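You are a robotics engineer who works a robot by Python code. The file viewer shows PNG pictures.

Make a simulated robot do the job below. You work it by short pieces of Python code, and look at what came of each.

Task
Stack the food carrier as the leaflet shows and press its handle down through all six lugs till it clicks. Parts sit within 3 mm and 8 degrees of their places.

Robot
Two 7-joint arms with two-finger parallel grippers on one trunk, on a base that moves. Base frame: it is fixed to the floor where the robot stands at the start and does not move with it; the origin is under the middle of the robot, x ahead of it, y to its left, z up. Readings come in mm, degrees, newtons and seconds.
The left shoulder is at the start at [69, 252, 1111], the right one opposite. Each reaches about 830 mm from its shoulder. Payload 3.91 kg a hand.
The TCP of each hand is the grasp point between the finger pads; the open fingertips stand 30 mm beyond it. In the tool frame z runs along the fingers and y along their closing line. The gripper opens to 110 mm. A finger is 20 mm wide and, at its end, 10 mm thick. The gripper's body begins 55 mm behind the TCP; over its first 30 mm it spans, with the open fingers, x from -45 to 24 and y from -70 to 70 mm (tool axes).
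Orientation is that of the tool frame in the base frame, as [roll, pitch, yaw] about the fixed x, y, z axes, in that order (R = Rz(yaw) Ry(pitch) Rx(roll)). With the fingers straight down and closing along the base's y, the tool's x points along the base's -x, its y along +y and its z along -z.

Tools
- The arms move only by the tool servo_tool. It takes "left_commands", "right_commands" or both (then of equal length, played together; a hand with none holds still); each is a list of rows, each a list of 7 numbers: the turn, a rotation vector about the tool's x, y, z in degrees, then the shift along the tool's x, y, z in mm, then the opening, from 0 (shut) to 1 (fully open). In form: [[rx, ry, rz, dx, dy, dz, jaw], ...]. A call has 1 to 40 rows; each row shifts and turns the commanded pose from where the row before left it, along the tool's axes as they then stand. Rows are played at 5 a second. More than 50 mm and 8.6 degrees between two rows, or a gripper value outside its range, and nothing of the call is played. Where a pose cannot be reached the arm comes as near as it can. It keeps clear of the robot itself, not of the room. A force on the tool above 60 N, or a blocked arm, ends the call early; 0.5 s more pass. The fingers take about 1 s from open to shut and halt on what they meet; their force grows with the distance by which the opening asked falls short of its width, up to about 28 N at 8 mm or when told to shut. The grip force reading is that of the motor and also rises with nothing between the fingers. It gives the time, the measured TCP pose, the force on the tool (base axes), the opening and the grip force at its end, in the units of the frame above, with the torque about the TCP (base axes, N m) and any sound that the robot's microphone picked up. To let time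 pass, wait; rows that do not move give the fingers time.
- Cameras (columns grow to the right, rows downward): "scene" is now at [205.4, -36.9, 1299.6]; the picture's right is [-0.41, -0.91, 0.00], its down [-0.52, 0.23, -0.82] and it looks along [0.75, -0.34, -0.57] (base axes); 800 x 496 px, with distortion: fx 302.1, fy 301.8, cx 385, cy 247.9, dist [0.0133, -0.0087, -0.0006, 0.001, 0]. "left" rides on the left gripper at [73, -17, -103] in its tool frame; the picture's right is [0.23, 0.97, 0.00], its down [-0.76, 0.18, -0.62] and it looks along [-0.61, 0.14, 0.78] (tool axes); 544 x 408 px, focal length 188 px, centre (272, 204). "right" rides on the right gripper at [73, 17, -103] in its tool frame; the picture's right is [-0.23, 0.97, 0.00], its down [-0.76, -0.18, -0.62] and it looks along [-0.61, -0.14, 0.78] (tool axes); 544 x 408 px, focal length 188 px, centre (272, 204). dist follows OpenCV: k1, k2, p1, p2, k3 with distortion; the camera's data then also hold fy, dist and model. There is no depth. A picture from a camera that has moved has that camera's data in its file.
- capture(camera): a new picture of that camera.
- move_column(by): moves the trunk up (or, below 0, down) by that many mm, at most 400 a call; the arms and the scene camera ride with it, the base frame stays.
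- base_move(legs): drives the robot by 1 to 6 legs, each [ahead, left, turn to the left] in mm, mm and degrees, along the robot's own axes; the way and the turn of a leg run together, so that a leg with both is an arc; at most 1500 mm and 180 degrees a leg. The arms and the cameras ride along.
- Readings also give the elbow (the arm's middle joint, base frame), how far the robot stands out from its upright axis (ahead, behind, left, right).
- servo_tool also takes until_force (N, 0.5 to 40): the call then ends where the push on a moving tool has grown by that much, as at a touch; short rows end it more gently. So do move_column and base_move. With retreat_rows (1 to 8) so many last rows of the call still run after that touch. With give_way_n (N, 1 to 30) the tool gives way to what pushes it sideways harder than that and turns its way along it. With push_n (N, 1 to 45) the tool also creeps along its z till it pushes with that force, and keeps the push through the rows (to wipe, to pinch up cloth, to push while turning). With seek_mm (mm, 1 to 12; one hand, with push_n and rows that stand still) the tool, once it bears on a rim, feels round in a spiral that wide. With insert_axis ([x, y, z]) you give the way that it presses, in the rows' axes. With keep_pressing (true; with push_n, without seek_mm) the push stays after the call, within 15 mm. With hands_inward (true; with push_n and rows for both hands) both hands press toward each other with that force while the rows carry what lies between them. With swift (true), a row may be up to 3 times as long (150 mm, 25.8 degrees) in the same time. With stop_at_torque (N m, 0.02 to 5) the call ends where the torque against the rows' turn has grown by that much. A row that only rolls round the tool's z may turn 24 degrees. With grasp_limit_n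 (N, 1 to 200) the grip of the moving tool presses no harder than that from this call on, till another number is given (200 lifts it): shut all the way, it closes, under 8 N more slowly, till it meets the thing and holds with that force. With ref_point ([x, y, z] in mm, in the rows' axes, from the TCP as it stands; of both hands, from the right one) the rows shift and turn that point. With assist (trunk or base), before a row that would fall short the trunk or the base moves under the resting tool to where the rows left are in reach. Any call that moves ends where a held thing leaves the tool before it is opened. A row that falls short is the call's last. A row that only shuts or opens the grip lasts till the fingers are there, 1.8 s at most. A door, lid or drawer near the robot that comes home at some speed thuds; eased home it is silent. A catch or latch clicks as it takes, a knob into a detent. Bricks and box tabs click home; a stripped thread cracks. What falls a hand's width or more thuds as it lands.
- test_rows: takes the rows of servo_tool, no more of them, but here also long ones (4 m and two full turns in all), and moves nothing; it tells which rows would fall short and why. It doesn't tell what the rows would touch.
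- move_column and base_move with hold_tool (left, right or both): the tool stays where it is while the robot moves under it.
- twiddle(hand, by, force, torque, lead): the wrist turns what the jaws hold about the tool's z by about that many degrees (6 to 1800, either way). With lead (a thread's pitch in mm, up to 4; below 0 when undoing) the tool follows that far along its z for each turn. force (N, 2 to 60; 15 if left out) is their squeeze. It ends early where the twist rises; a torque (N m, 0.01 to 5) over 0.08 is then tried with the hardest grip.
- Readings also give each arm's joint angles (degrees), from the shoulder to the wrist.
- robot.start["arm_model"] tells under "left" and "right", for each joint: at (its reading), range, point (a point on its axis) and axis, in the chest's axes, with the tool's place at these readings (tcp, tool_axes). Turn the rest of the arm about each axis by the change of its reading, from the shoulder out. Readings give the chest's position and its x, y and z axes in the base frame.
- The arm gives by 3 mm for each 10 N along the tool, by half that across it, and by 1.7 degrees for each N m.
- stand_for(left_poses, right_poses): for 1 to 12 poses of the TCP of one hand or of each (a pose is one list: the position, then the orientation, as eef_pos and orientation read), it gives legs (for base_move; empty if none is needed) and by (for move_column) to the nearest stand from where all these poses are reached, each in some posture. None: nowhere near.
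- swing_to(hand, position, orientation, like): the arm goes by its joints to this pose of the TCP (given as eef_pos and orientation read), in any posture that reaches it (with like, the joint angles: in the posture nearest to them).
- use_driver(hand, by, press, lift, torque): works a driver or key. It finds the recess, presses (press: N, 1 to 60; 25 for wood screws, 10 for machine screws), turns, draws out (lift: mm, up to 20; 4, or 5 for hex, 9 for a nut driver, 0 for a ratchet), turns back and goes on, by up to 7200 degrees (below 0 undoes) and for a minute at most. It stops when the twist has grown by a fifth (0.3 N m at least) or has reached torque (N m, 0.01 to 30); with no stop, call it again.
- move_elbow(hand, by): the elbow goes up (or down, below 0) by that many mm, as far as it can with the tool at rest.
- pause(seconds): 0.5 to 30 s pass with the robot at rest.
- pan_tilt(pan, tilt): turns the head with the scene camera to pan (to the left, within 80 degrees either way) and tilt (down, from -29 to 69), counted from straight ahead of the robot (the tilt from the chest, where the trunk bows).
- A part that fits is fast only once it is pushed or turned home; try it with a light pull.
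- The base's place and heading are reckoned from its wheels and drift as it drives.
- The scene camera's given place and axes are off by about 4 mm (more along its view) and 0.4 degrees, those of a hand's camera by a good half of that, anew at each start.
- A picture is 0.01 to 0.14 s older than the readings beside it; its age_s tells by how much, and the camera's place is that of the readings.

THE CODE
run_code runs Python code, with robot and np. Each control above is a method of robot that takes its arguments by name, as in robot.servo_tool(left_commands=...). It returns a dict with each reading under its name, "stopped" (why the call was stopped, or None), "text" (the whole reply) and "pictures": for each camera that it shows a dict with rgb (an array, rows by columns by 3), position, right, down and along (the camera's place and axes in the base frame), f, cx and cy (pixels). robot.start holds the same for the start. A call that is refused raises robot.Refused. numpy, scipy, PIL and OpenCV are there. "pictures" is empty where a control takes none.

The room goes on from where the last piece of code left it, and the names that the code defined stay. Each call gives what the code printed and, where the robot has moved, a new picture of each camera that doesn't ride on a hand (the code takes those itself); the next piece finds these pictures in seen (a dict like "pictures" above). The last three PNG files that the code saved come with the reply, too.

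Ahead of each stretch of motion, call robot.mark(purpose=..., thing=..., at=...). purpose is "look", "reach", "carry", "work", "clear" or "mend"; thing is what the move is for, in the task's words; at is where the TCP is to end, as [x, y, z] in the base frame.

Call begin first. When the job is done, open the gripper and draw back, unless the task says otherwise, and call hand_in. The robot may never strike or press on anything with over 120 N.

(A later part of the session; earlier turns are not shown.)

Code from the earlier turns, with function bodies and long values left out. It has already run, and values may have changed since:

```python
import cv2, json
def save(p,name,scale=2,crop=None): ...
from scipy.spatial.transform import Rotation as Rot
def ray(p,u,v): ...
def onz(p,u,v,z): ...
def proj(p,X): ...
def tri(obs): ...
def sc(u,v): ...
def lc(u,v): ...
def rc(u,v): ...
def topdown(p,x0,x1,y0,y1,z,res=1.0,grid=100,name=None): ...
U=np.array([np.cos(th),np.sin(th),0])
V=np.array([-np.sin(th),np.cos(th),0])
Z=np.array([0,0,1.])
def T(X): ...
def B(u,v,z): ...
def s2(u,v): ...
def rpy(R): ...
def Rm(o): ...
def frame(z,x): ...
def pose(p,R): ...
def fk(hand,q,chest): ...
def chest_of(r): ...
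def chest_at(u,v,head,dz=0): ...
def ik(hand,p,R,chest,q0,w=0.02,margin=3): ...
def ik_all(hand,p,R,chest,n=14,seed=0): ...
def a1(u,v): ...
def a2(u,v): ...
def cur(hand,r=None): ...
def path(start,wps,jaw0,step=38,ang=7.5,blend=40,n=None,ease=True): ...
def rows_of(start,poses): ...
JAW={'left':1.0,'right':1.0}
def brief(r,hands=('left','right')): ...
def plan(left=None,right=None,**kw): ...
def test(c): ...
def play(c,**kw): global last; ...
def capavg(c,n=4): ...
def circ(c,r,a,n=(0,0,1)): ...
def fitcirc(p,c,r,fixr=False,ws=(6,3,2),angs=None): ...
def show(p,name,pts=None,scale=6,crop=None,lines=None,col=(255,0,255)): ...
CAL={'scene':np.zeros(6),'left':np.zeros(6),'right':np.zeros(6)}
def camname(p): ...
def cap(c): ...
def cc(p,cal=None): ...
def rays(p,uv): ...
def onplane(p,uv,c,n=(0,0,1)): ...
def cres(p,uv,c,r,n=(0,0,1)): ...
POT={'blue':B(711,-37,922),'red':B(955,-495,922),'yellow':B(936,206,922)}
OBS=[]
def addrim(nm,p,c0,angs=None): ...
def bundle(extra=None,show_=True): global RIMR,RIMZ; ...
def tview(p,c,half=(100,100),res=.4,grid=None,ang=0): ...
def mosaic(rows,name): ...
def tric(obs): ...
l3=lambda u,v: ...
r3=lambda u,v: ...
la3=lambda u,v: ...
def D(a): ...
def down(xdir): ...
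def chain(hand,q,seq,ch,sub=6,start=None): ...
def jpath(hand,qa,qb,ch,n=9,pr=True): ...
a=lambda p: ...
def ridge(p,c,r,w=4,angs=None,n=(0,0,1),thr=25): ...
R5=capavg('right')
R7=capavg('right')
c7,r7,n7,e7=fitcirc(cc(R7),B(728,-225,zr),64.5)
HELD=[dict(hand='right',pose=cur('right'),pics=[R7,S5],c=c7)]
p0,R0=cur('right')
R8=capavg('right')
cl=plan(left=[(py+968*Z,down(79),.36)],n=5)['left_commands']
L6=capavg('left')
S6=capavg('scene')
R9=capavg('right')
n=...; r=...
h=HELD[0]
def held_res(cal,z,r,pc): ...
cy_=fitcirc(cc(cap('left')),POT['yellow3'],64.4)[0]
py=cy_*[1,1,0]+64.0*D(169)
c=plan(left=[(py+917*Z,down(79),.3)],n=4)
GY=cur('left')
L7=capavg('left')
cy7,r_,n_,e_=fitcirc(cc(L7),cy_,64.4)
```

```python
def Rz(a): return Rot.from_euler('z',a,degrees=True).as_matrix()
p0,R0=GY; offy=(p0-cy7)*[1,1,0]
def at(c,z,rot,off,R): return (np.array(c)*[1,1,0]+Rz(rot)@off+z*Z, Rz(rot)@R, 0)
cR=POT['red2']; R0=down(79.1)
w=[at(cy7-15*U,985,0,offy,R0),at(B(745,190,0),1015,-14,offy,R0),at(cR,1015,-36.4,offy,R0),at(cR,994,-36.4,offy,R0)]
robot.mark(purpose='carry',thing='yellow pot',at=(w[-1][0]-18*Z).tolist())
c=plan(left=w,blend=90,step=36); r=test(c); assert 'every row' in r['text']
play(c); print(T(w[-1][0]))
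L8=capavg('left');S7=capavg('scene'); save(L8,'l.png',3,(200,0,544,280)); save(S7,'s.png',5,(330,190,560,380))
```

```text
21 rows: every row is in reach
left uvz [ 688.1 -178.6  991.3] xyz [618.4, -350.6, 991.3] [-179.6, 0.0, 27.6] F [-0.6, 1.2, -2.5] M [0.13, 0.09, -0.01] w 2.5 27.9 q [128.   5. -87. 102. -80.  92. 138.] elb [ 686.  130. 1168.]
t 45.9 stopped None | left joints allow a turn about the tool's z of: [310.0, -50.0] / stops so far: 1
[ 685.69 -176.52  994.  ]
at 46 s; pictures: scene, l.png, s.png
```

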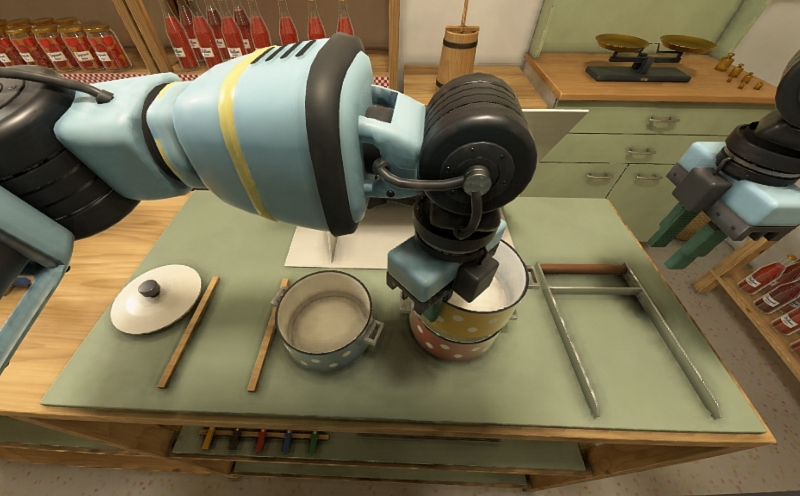

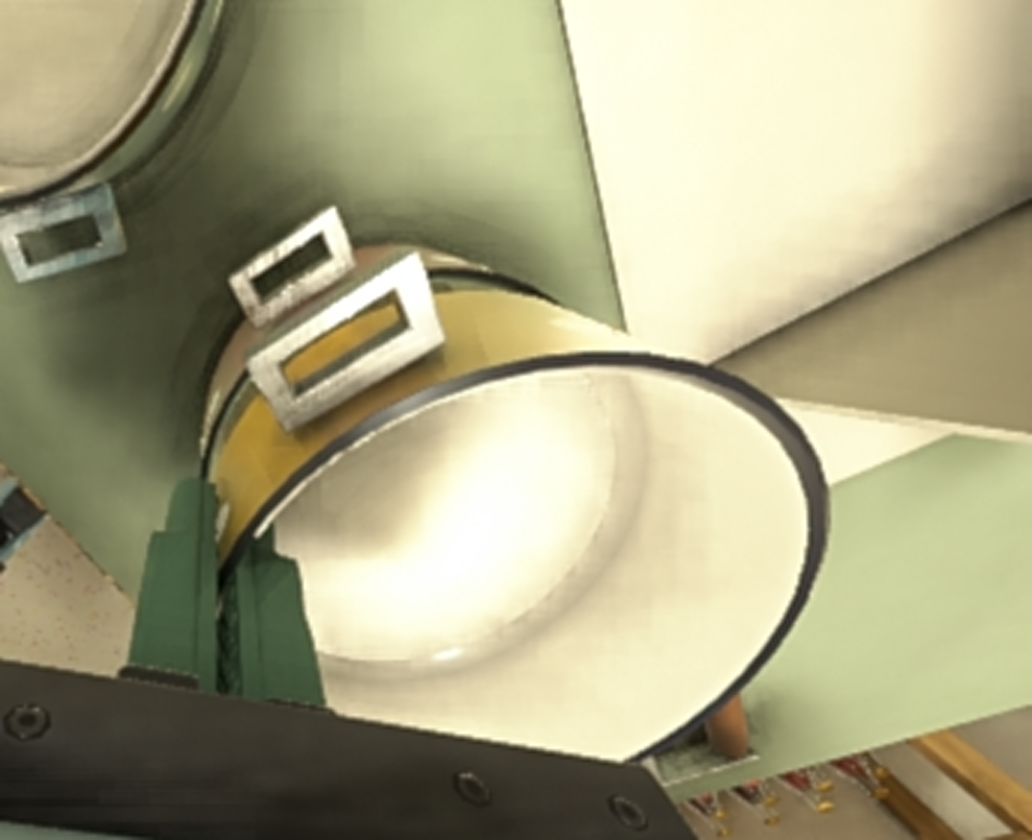

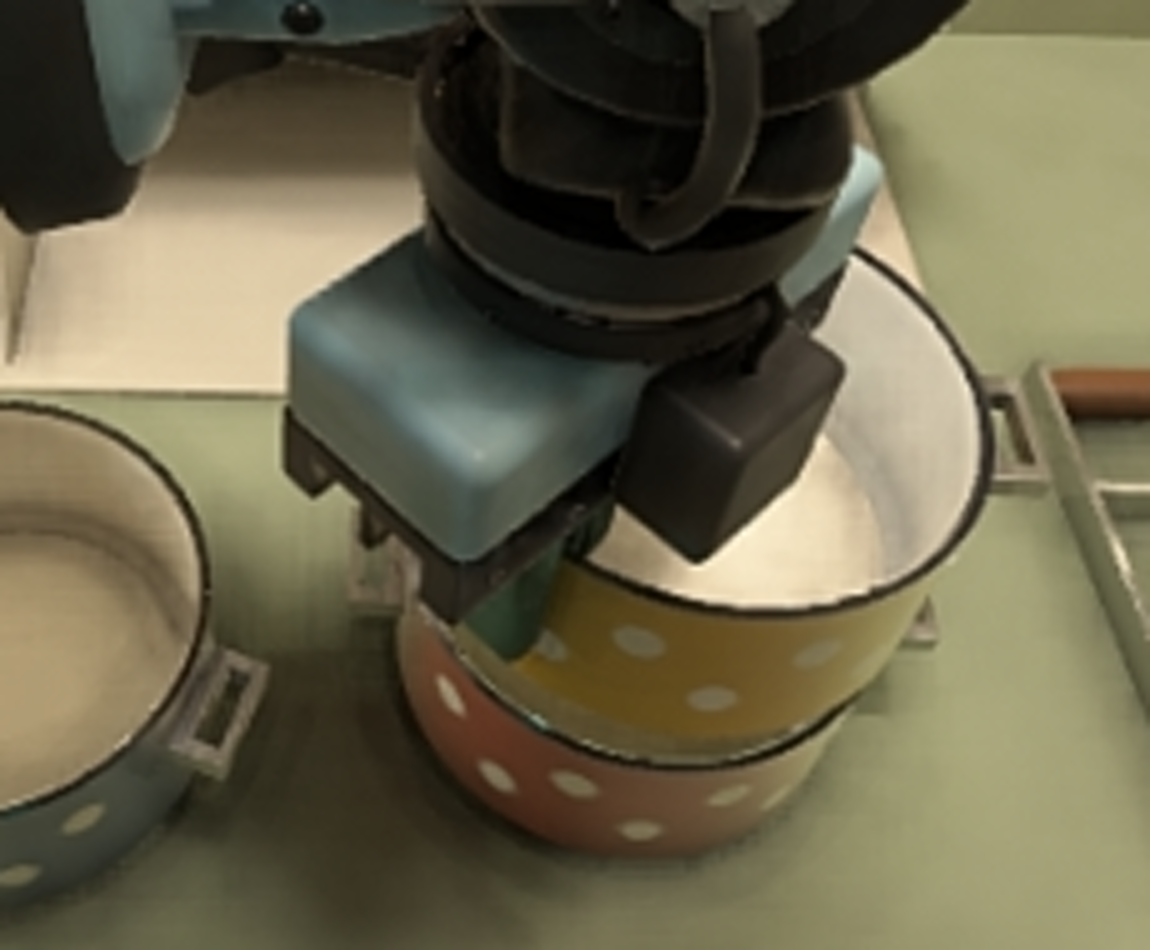

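```python
def held_centre(hand,G,cg):
    p,R=cur(hand); return p+R@G[1].T@(cg-G[0]), R@G[1].T@Z
cyh,nyh=held_centre('left',GY,cy7); print('yellow by kinematics',T(cyh),T(nyh))
for p in (L8,S7):
    c1,r1,n1,e1=fitcirc(cc(p),cyh,64.4,fixr=True,ws=(3,2)); c2,r2,n2,e2=fitcirc(cc(p),POT['red2'],64.4,fixr=True,ws=(2,1.5),angs=np.arange(100,235,3.) if p is S7 else np.r_[np.arange(110,150,2.),np.arange(40,75,2.)])
    print(p['cam'],'yellow',T(c1),n1,e1,'red',T(c2),n2,e2)
LZ=10
mosaic([[tview(p,c+75*D(a)-LZ*Z,(24,16),.1,grid=5,ang=a-90) for p,c,a in [(L8,cyh,87.7),(L8,POT['red2'],87.7),(S7,cyh,267.7),(S7,POT['red2'],267.7),(L8,POT['blue'],249)]]],'t.png')
```

```text
yellow by kinematics [ 731.91 -224.41  995.95] [ 0.01 -0.    1.  ]
left yellow [ 731.53 -225.55  995.95] 34 0.15284477313656453 red [ 730.54 -222.02  923.09] 27 0.13533327344057966
scene yellow [ 731.33 -225.2   995.95] 34 0.2823747399478904 red [ 729.5  -221.72  923.09] 33 0.13412066172784876
at 46 s; pictures: t.png
```

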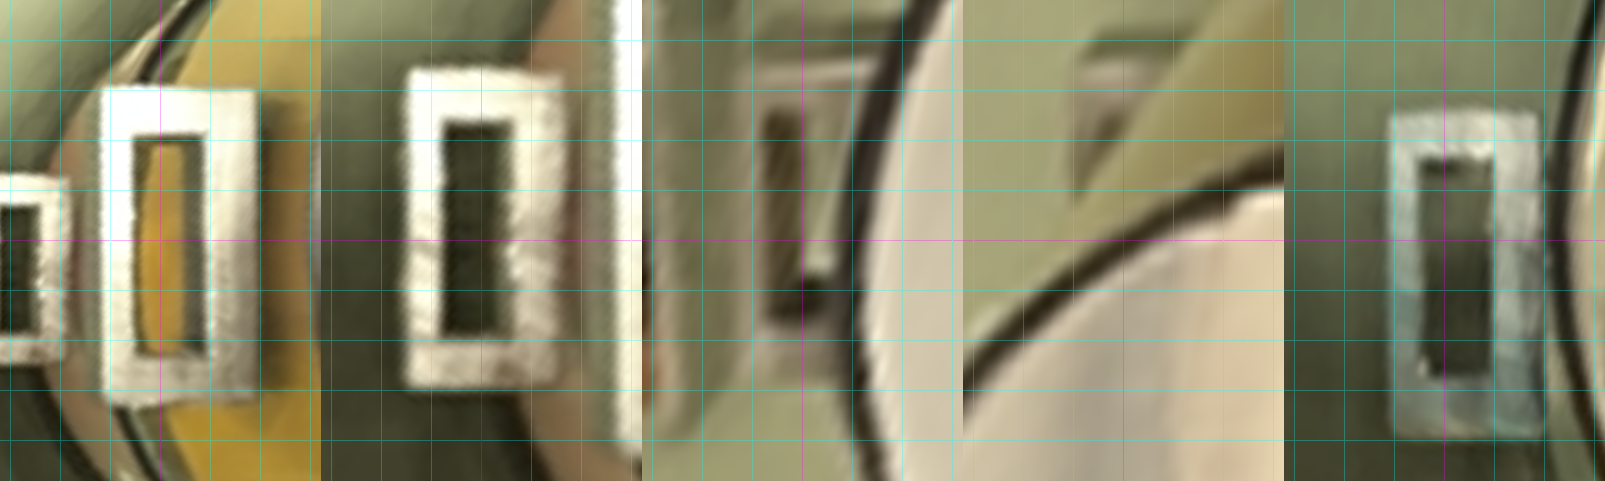

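```python
def corr(hand,centre,duv,rot,Rlevel):
    """TCP pose after shifting a held thing's centre by duv and turning it about that centre"""
    p,R=cur(hand); c=np.array(centre)*[1,1,0]
    return c+duv[0]*U+duv[1]*V+Rz(rot)@(p-c), Rz(rot)@Rlevel
def level(R): return frame(-Z,R[:,0])
p1,R1_=corr('left',cyh,(-1.3,3.3),-0.7,level(cur('left')[1]))
robot.mark(purpose='carry',thing='yellow pot',at=(p1-16*Z).tolist())
play(plan(left=[(p1-3*Z,R1_,0)],n=2,ease=False)); print(T(p1))
L9=capavg('left');S8=capavg('scene')
cyh,nyh=held_centre('left',GY,cy7); print('yellow by kinematics',T(cyh),T(nyh))
for p in (L9,S8):
    c1,r1,n1,e1=fitcirc(cc(p),cyh,64.4,fixr=True,ws=(3,2)); c2,r2,n2,e2=fitcirc(cc(p),POT['red2'],64.4,fixr=True,ws=(2,1.5),angs=np.arange(100,235,3.) if p is S8 else np.r_[np.arange(110,150,2.),np.arange(40,75,2.)])
    print(p['cam'],'yellow',T(c1),n1,e1,'red',T(c2),n2,e2)
def xy(c,z): return np.r_[c[:2],z]
mosaic([[tview(p,xy(POT['red2'],z)+75*D(a)-LZ*Z,(24,16),.1,grid=5,ang=a-90) for p,z,a in [(L9,cyh[2],87.7),(L9,RIMZ,87.7),(S8,cyh[2],267.7),(S8,RIMZ,267.7)]]],'t.png')
```

```text
left uvz [ 687.  -175.4  988.5] xyz [618.2, -347.2, 988.5] [179.7, -0.1, 27.2] F [0.0, -0.3, -3.3] M [0.16, 0.08, -0.03] w 2.5 28.2 q [127.   6. -87. 104. -81.  91. 138.] elb [ 689.  135. 1166.]
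t 46.8 stopped None | left joints allow a turn about the tool's z of: [310.0, -50.0] / stops so far: 1
[ 687.33 -174.77  991.3 ]
yellow by kinematics [ 730.47 -221.44  993.92] [-0.  0.  1.]
left yellow [ 731.11 -222.07  993.92] 35 0.19585657871051865 red [ 730.97 -222.01  923.09] 24 0.09909541330645766
scene yellow [ 729.31 -221.34  993.92] 34 0.12244663893833518 red [ 729.62 -221.89  923.09] 34 0.1348329891900164
at 47 s; pictures: scene, t.png
```

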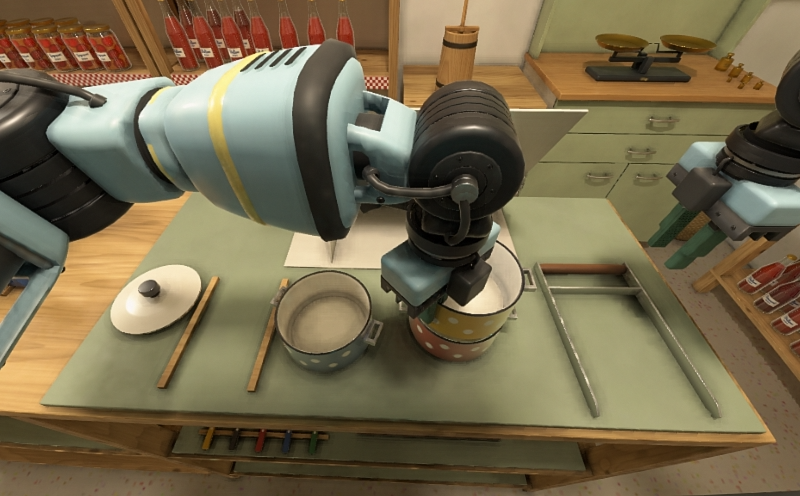

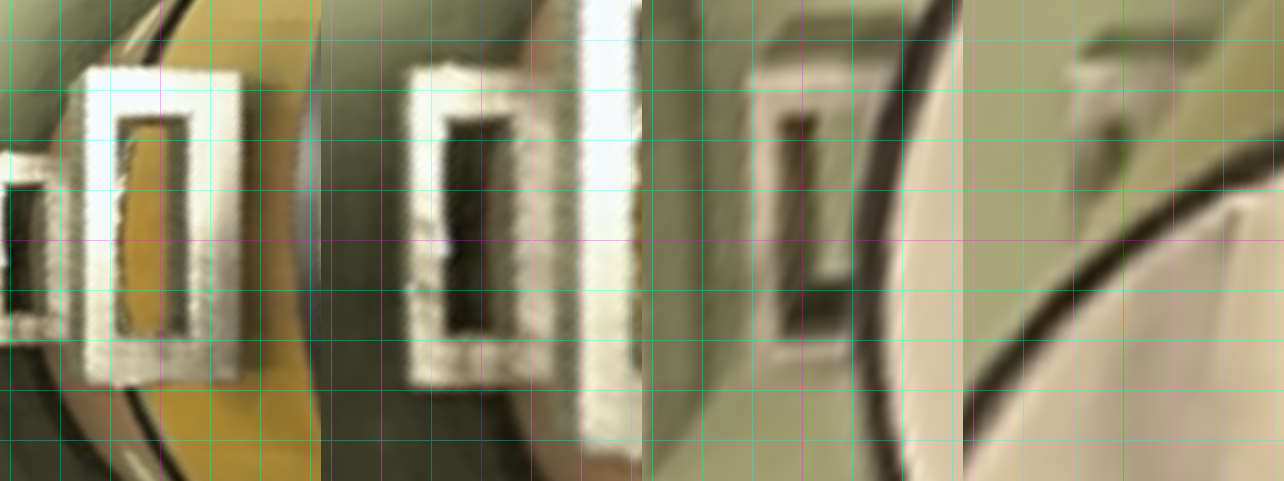

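```python
play({'left_commands':[[0,0,0,0,0,2.5,0]]*8},until_force=4)
L10=capavg('left');S9=capavg('scene')
cyh,nyh=held_centre('left',GY,cy7); print('yellow by kinematics',T(cyh),T(nyh))
save(L10,'l.png',3,(200,0,544,280)); save(S9,'s.png',5,(330,190,560,380))
```

```text
left uvz [ 685.7 -174.5  974.7] xyz [617.2, -346.0, 974.7] [179.7, -0.1, 27.2] F [-0.5, 0.7, -2.3] M [0.11, 0.07, -0.02] w 2.5 28.3 q [126.   6. -88. 104. -82.  90. 138.] elb [ 688.  134. 1158.]
t 48.8 stopped stopped in row 8 (left hand): the force on the tool changed by as much as was asked; the commanded pose now lies on the row's line, as far along as the tool got | left joints allow a turn about the tool's z of: [310.0, -30.0] / stops so far: 1 / stopped in row 8 (left hand): the force on the tool changed by as much as was asked; the commanded pose now lies on the row's line, as far along as the tool got
yellow by kinematics [ 729.19 -220.54  980.12] [-0.  0.  1.]
at 49 s; pictures: scene, l.png, s.png
```

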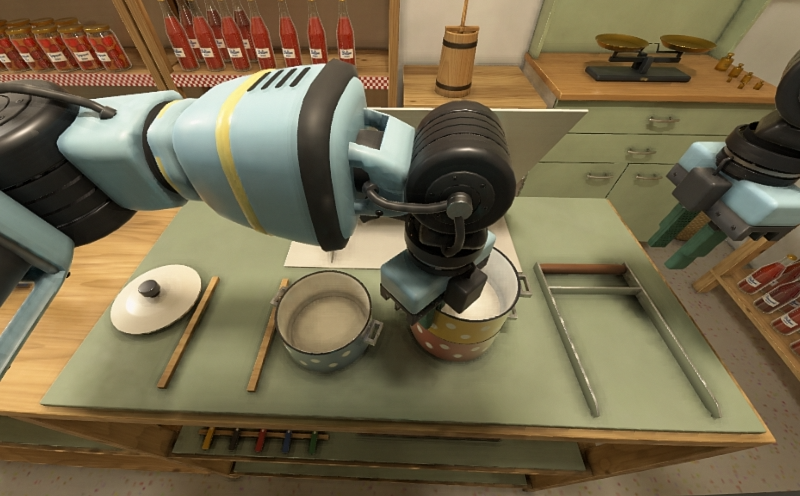

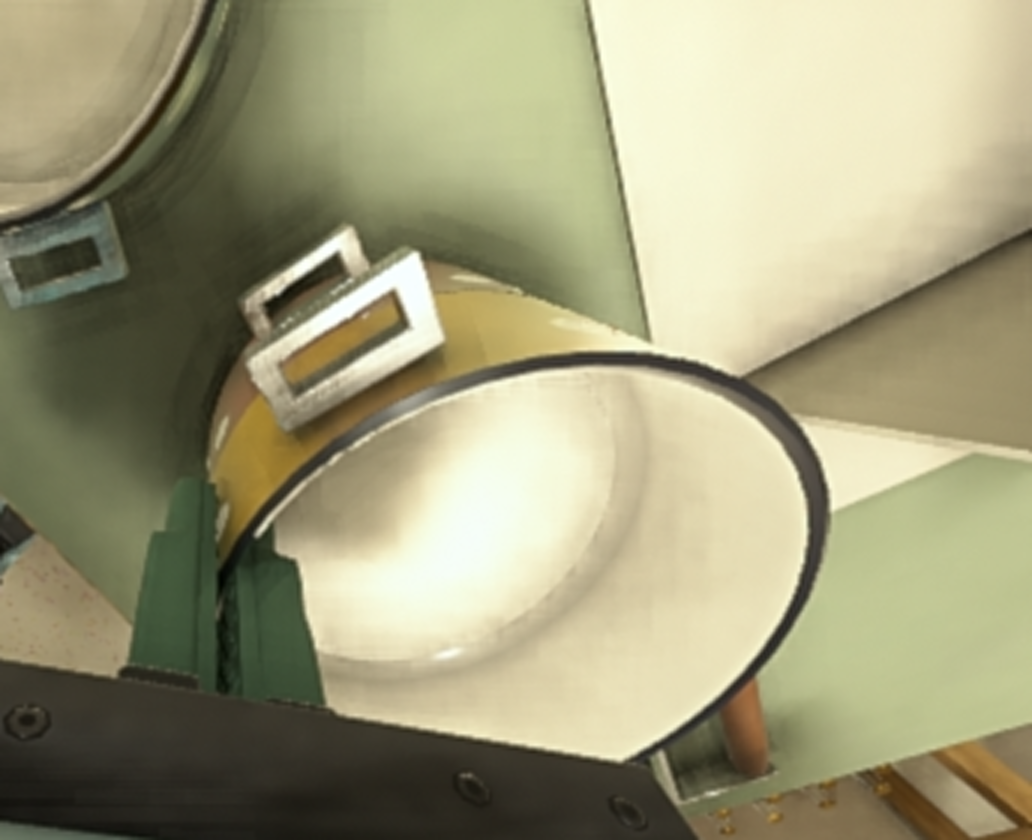

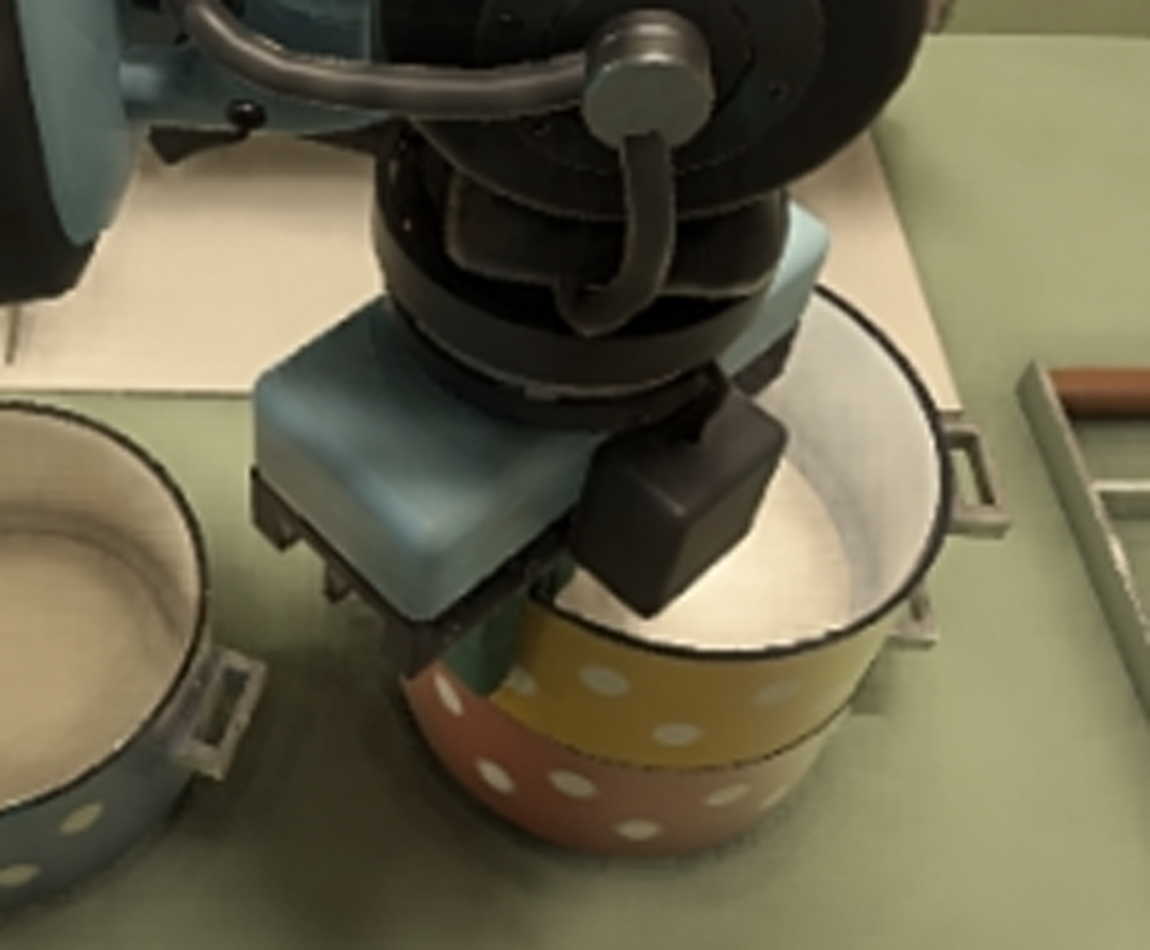

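```python
for p in (L10,S9):
    c1,r1,n1,e1=fitcirc(cc(p),cyh,64.4,fixr=True,ws=(3,2)); print(p['cam'],'yellow',T(c1),n1,e1)
mosaic([[tview(p,xy(POT['red2'],z)+75*D(a)-LZ*Z,(24,16),.1,grid=5,ang=a-90) for p,z,a in [(L10,cyh[2],87.7),(L10,RIMZ,87.7),(S9,cyh[2],267.7),(S9,RIMZ,267.7)]]],'t.png')
```

```text
left yellow [ 729.9  -222.16  980.12] 37 0.2862519592564894
scene yellow [ 729.53 -221.15  980.12] 35 0.10324538905749137
at 49 s; pictures: t.png
```

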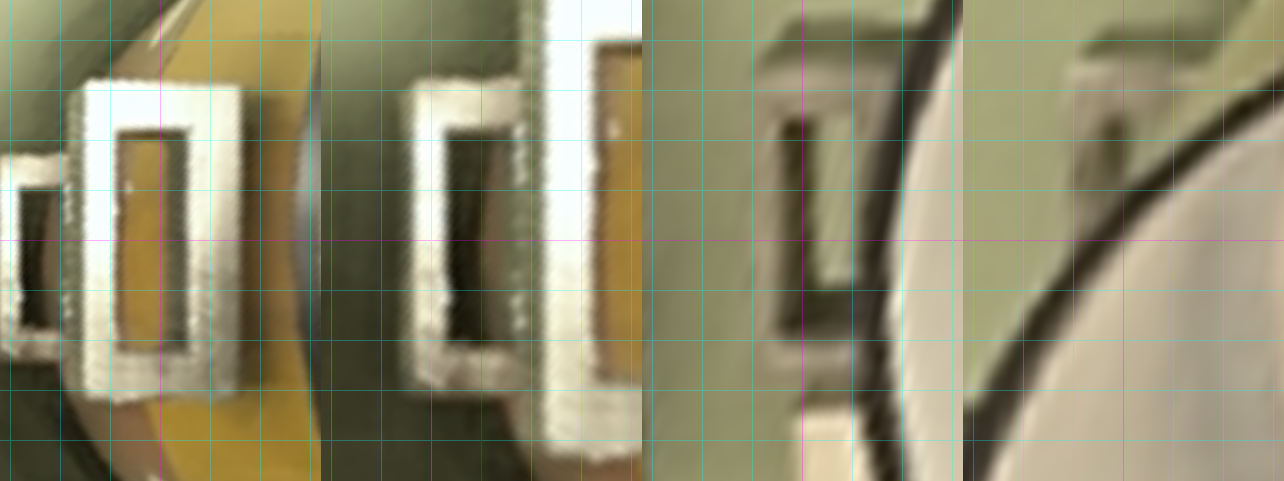

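```python
p0,R0=cur('left')
pb=POT['blue']*[1,1,0]+64.0*D(115)
robot.mark(purpose='clear',thing='yellow pot',at=(p0+62*Z).tolist())
play({'left_commands':[[0,0,0,0,0,0,.25]]})
robot.mark(purpose='reach',thing='blue pot',at=(pb+917*Z).tolist())
c=plan(left=[(p0+68*Z,R0,.25),(pb+1030*Z,down(25),.33),(pb+968*Z,down(25),.33)],blend=28); r=test(c); assert 'every row' in r['text']
play(c)
L11=capavg('left');S10=capavg('scene')
cb_,r_,n_,e_=fitcirc(cc(L11),POT['blue'],64.4); print('blue',T(cb_),r_,n_,e_)
cy2,r_,n_,e_=fitcirc(cc(S10),xy(POT['red2'],980.1),64.4); print('yellow',T(cy2),r_,n_,e_)
mosaic([[tview(p,c+75*D(a)-LZ*Z,(24,16),.1,grid=5,ang=a-90) for p,c,a in [(L11,cb_,70),(S10,cy2,87.7),(S10,xy(cy2,RIMZ),87.7),(S10,cy2,267.7),(S10,xy(cy2,RIMZ),267.7)]]],'t.png')
save(L11,'l.png',2,(0,0,544,300))
```

```text
left uvz [ 685.7 -174.6  974.9] xyz [617.2, -346.1, 974.9] [179.7, -0.1, 27.2] F [0.2, -0.2, 0.2] M [0.02, 0.0, 0.03] w 27.7 0.1 q [126.   6. -88. 104. -82.  90. 138.] elb [ 688.  134. 1158.]
t 49.4 stopped None | left joints allow a turn about the tool's z of: [310.0, -30.0] / stops so far: 1
11 rows: every row is in reach
left uvz [683.  24. 969.] xyz [665.9, -153.6, 969.0] [179.9, 0.1, 9.9] F [0.4, 0.6, 0.8] M [-0.01, 0.0, -0.02] w 35.6 0.0 q [120.  41. -84. 127. -85.  95. 108.] elb [ 620.  324. 1128.]
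t 51.9 stopped None | left joints allow a turn about the tool's z of: [280.0, -60.0] / stops so far: 1
blue [709.79 -37.49 923.09] 64.34220925369556 52 0.11655295703160817
yellow [ 729.4  -221.06  980.1 ] 64.35433901915715 67 0.12978339045345422
at 52 s; pictures: scene, t.png, l.png
```

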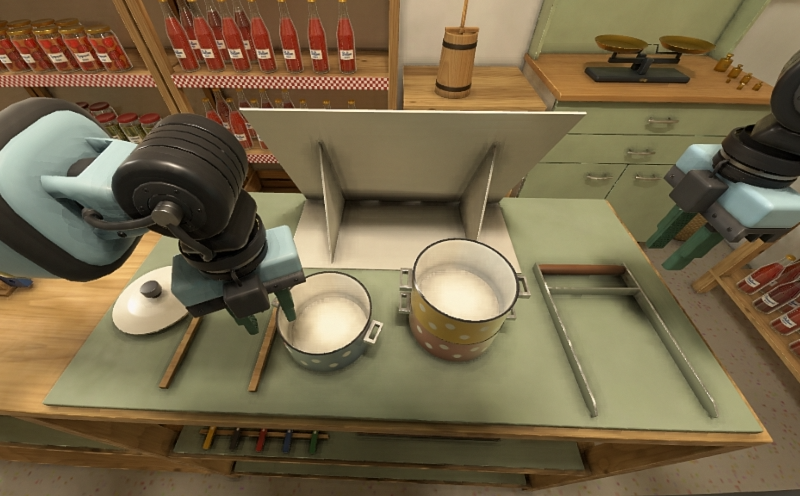

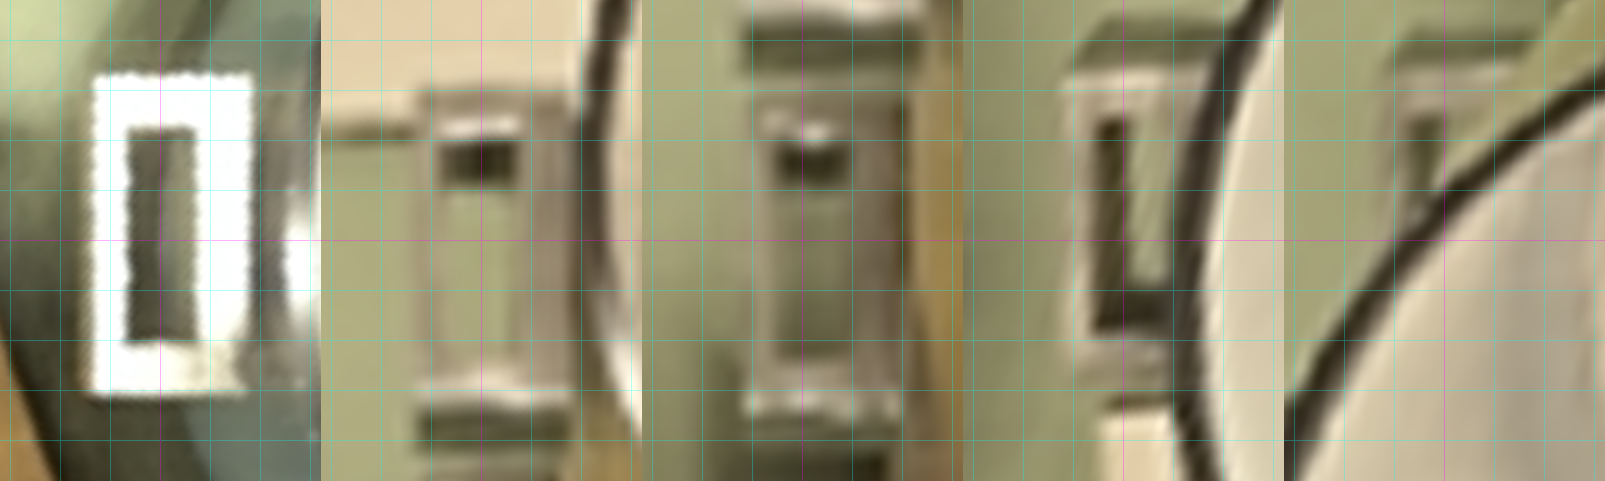

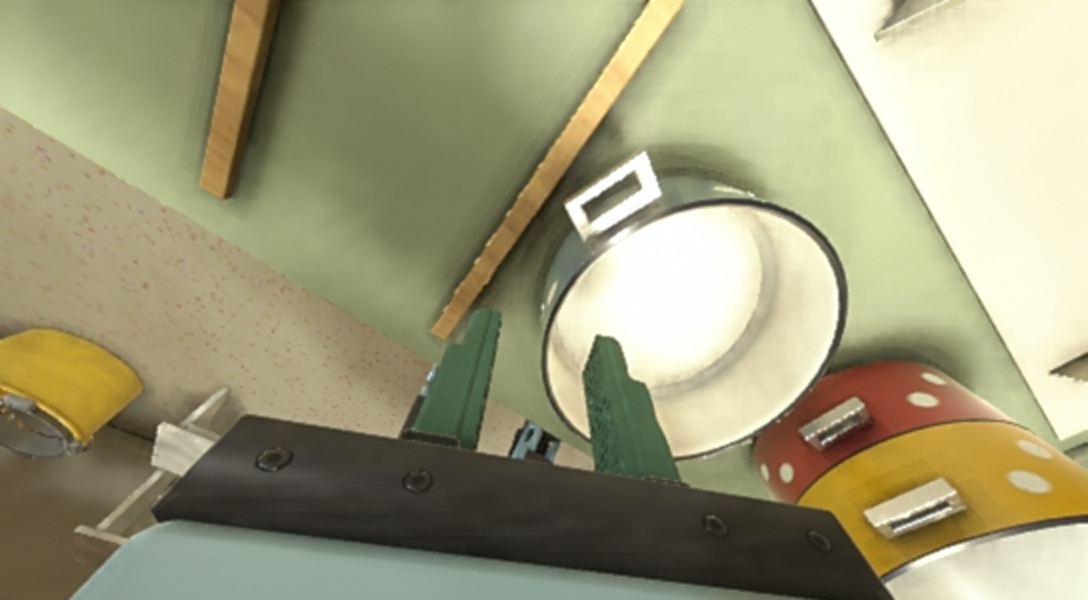

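```python
pb=cb_*[1,1,0]+64.0*D(115)
robot.mark(purpose='reach',thing='blue pot',at=(pb+917*Z).tolist())
c=plan(left=[(pb+917*Z,down(25),.3)],n=4)
c['left_commands']+= [[0,0,0,0,0,0,0.0]]
play(c); GB=cur('left')
L12=capavg('left'); save(L12,'l.png',2,(0,0,544,300))
cb7,r_,n_,e_=fitcirc(cc(L12),cb_,64.4);print(T(cb7),r_,n_,e_)
mosaic([[tview(p,c+75*D(a)-LZ*Z,(24,16),.1,grid=5,ang=a-90) for p,c,a in [(L12,cb7,70),(L7,cy7,124)]]],'t.png')
```

```text
left uvz [682.1  19.1 915.8] xyz [663.8, -158.1, 915.8] [179.9, -0.3, 9.9] F [0.4, -0.1, 0.2] M [0.05, -0.01, -0.02] w 3.1 27.7 q [115.  41. -87. 127. -92.  92. 109.] elb [ 620.  322. 1096.]
t 53.7 stopped None | left joints allow a turn about the tool's z of: [280.0, -60.0] / stops so far: 1
[709.48 -39.03 923.09] 65.27763101648405 36 0.20102736675894306
at 54 s; pictures: scene, l.png, t.png
```

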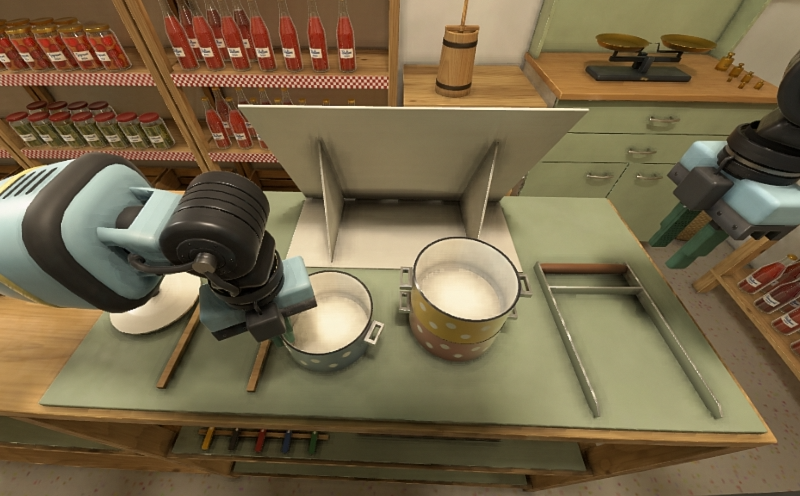

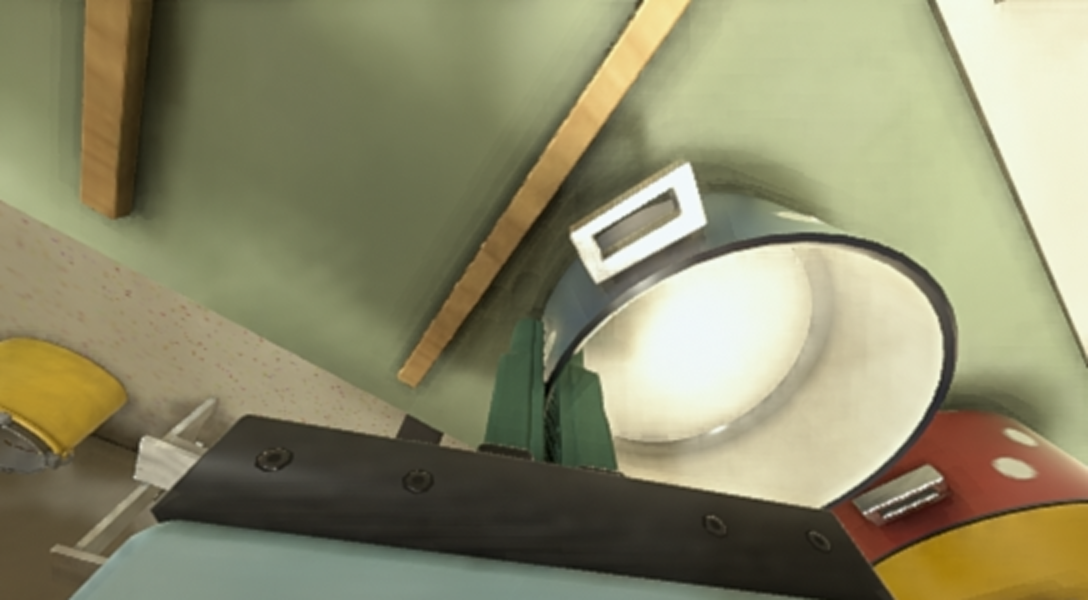

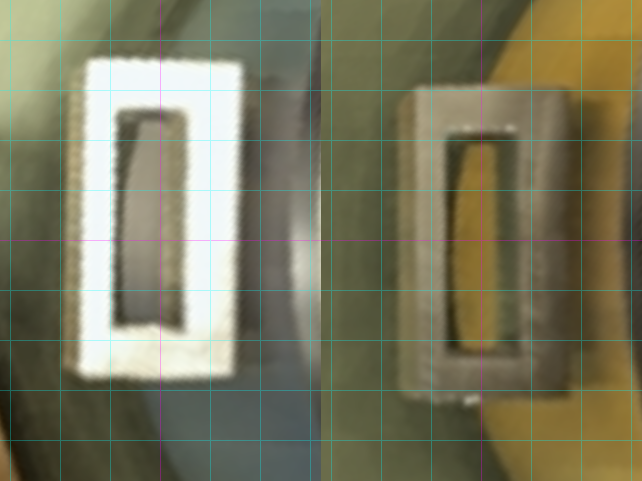

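```python
p0,R0=GB; cb7=fitcirc(cc(L12),cb_+1.3*Z,64.4,fixr=True)[0]; print(T(cb7)); offb=(p0-cb7)*[1,1,0]; R0=level(R0)
cS=B(729.6,-221.5,0)
w=[at(cb7,1072,8,offb,R0),at(cS,1070,18.8,offb,R0),at(cS,1049,18.8,offb,R0)]
robot.mark(purpose='carry',thing='blue pot',at=(w[-1][0]-18*Z).tolist())
c=plan(left=w,blend=32,step=32); r=test(c); assert 'every row' in r['text']
play(c); print(T(w[-1][0]))
def align(G,cg,clow,tag='blue'):
    global Lx,Sx,ch_
    Lx=capavg('left');Sx=capavg('scene')
    ch_,nh=held_centre('left',G,cg); print(tag,'by kinematics',T(ch_),T(nh))
    for p in (Lx,Sx):
        c1,r1,n1,e1=fitcirc(cc(p),ch_,64.4,fixr=True,ws=(3,2))
        try: c2,r2,n2,e2=fitcirc(cc(p),clow,64.4,fixr=True,ws=(2,1.5),angs=np.arange(100,235,3.) if p is Sx else np.r_[np.arange(110,150,2.),np.arange(40,75,2.)])
        except Exception: c2,n2,e2=clow*0,0,0
        print(p['cam'],'held',T(c1),n1,round(e1,2),'below',T(c2),n2,round(e2,2))
    mosaic([[tview(p,xy(clow,z)+75*D(a)-LZ*Z,(24,16),.1,grid=5,ang=a-90) for p,z,a in [(Lx,ch_[2],87.2),(Lx,clow[2],87.2),(Sx,ch_[2],267.2),(Sx,clow[2],267.2)]]],'t.png')
    save(Lx,'l.png',3,(200,0,544,280)); save(Sx,'s.png',5,(330,170,580,380))
align(GB,cb7,xy(cS,980.1))
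```

```text
[709.89 -37.61 924.39]
14 rows: every row is in reach
left uvz [ 687.2 -177.2 1047.9] xyz [617.9, -349.0, 1047.9] [-179.7, 0.1, 28.8] F [-0.6, -0.3, -2.3] M [0.15, 0.1, 0.01] w 3.1 28.0 q [136.   5. -85.  99. -72.  94. 137.] elb [ 677.  128. 1211.]
t 56.9 stopped None | left joints allow a turn about the tool's z of: [310.0, -50.0] / stops so far: 1
[ 685.02 -176.78 1049.  ]
blue by kinematics [ 731.91 -221.83 1056.04] [ 0.01 -0.    1.  ]
left held [ 731.24 -223.04 1056.04] 33 0.2 below [ 729.26 -221.5   980.1 ] 19 0.18
scene held [ 731.88 -222.97 1056.04] 27 0.15 below [ 730.24 -221.43  980.1 ] 28 0.14
at 57 s; pictures: scene, t.png, l.png, s.png
```

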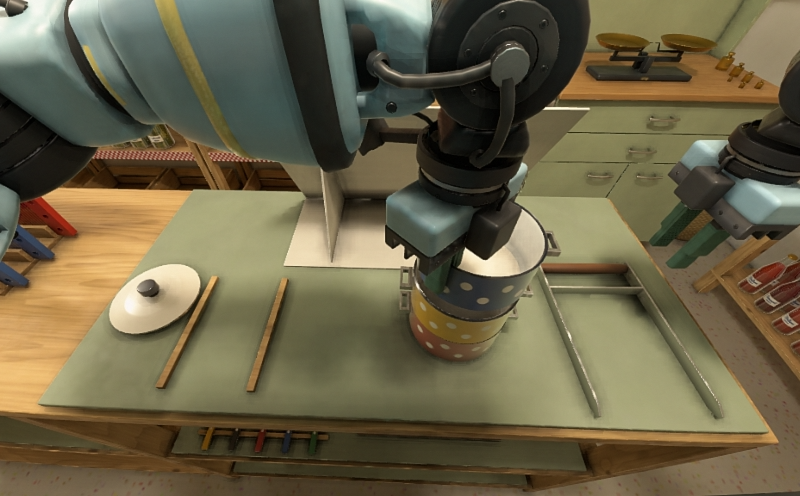

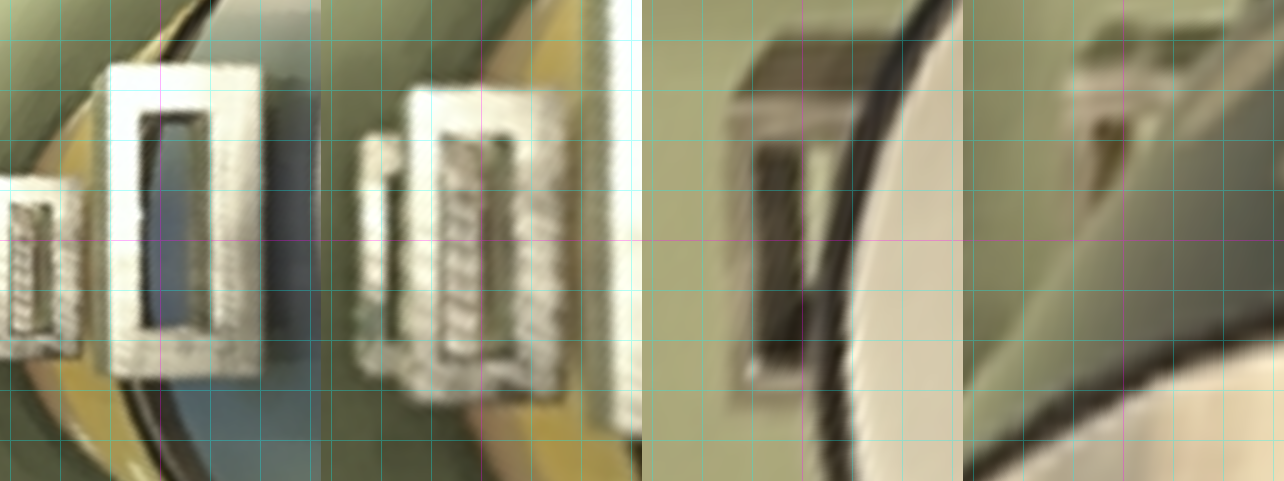

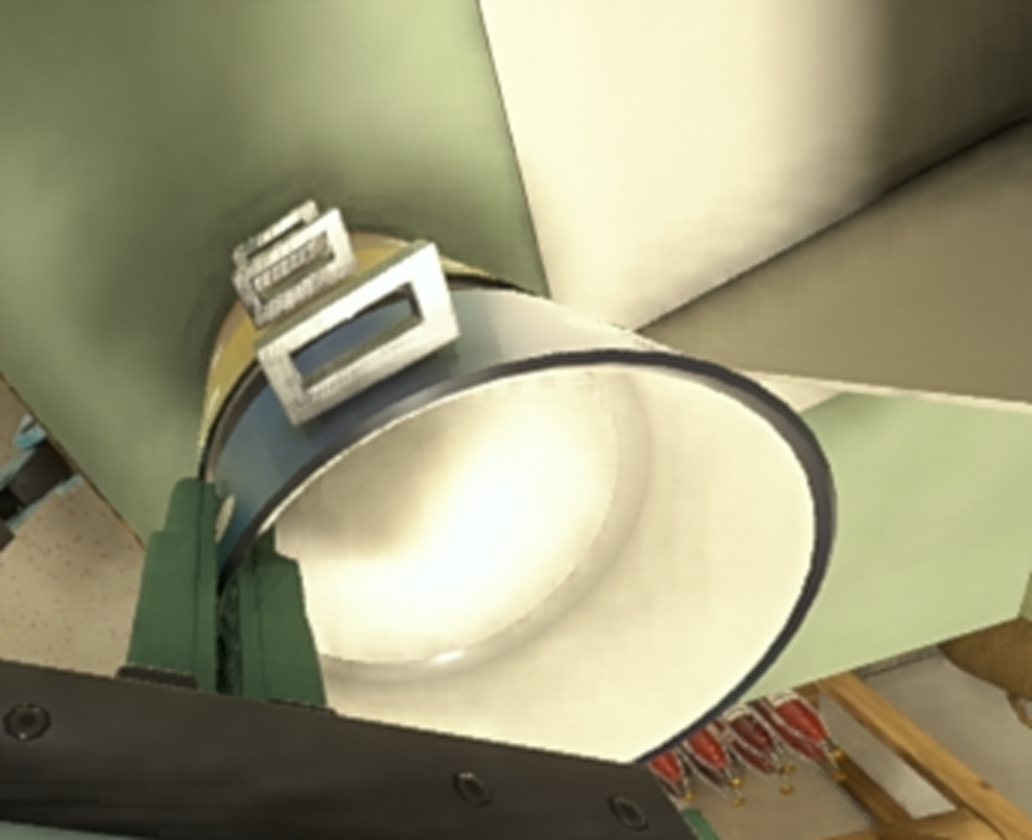

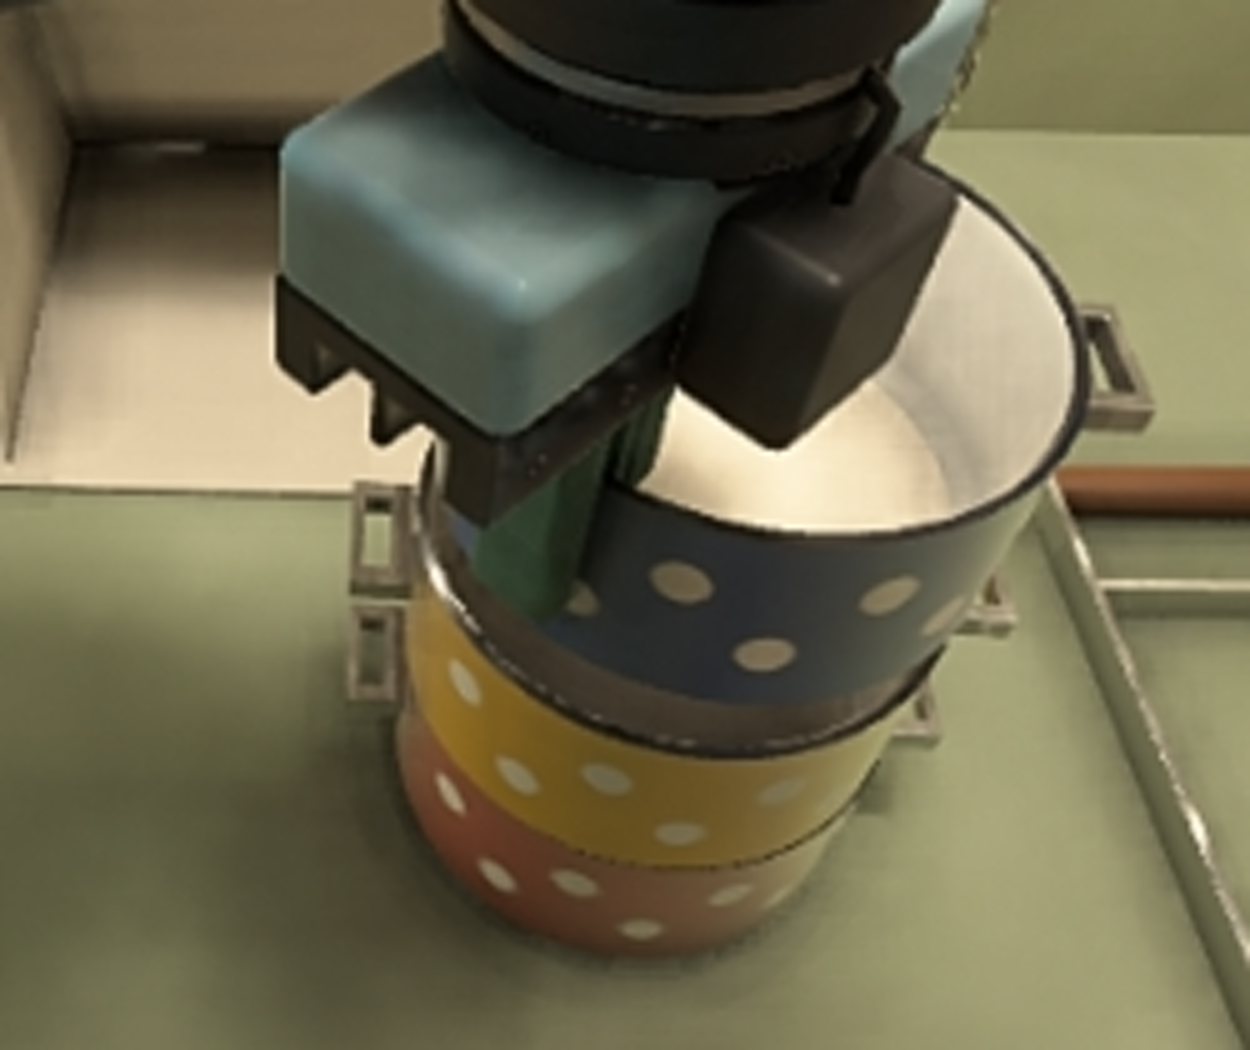

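```python
p1,R1_=corr('left',ch_,(-1.6,1.2),0,level(cur('left')[1]))
play(plan(left=[(p1-5.5*Z,R1_,0)],n=2,ease=False)); print(T(p1))
align(GB,cb7,xy(cS,980.1))
```

```text
left uvz [ 685.5 -175.6 1044.3] xyz [616.7, -347.0, 1044.3] [180.0, 0.0, 28.7] F [0.4, 0.1, -2.5] M [0.17, 0.11, 0.01] w 3.1 28.0 q [135.   6. -85. 100. -73.  93. 138.] elb [ 675.  132. 1209.]
t 57.6 stopped None | left joints allow a turn about the tool's z of: [310.0, -50.0] / stops so far: 1
[ 685.57 -175.98 1047.9 ]
blue by kinematics [ 730.12 -220.27 1052.77] [0. 0. 1.]
left held [ 726.86 -220.6  1052.77] 27 0.21 below [ 727.9  -220.95  980.1 ] 25 0.15
scene held [ 727.9  -220.42 1052.77] 27 0.2 below [ 730.18 -221.85  980.1 ] 26 0.12
at 58 s; pictures: scene, t.png, l.png, s.png
```

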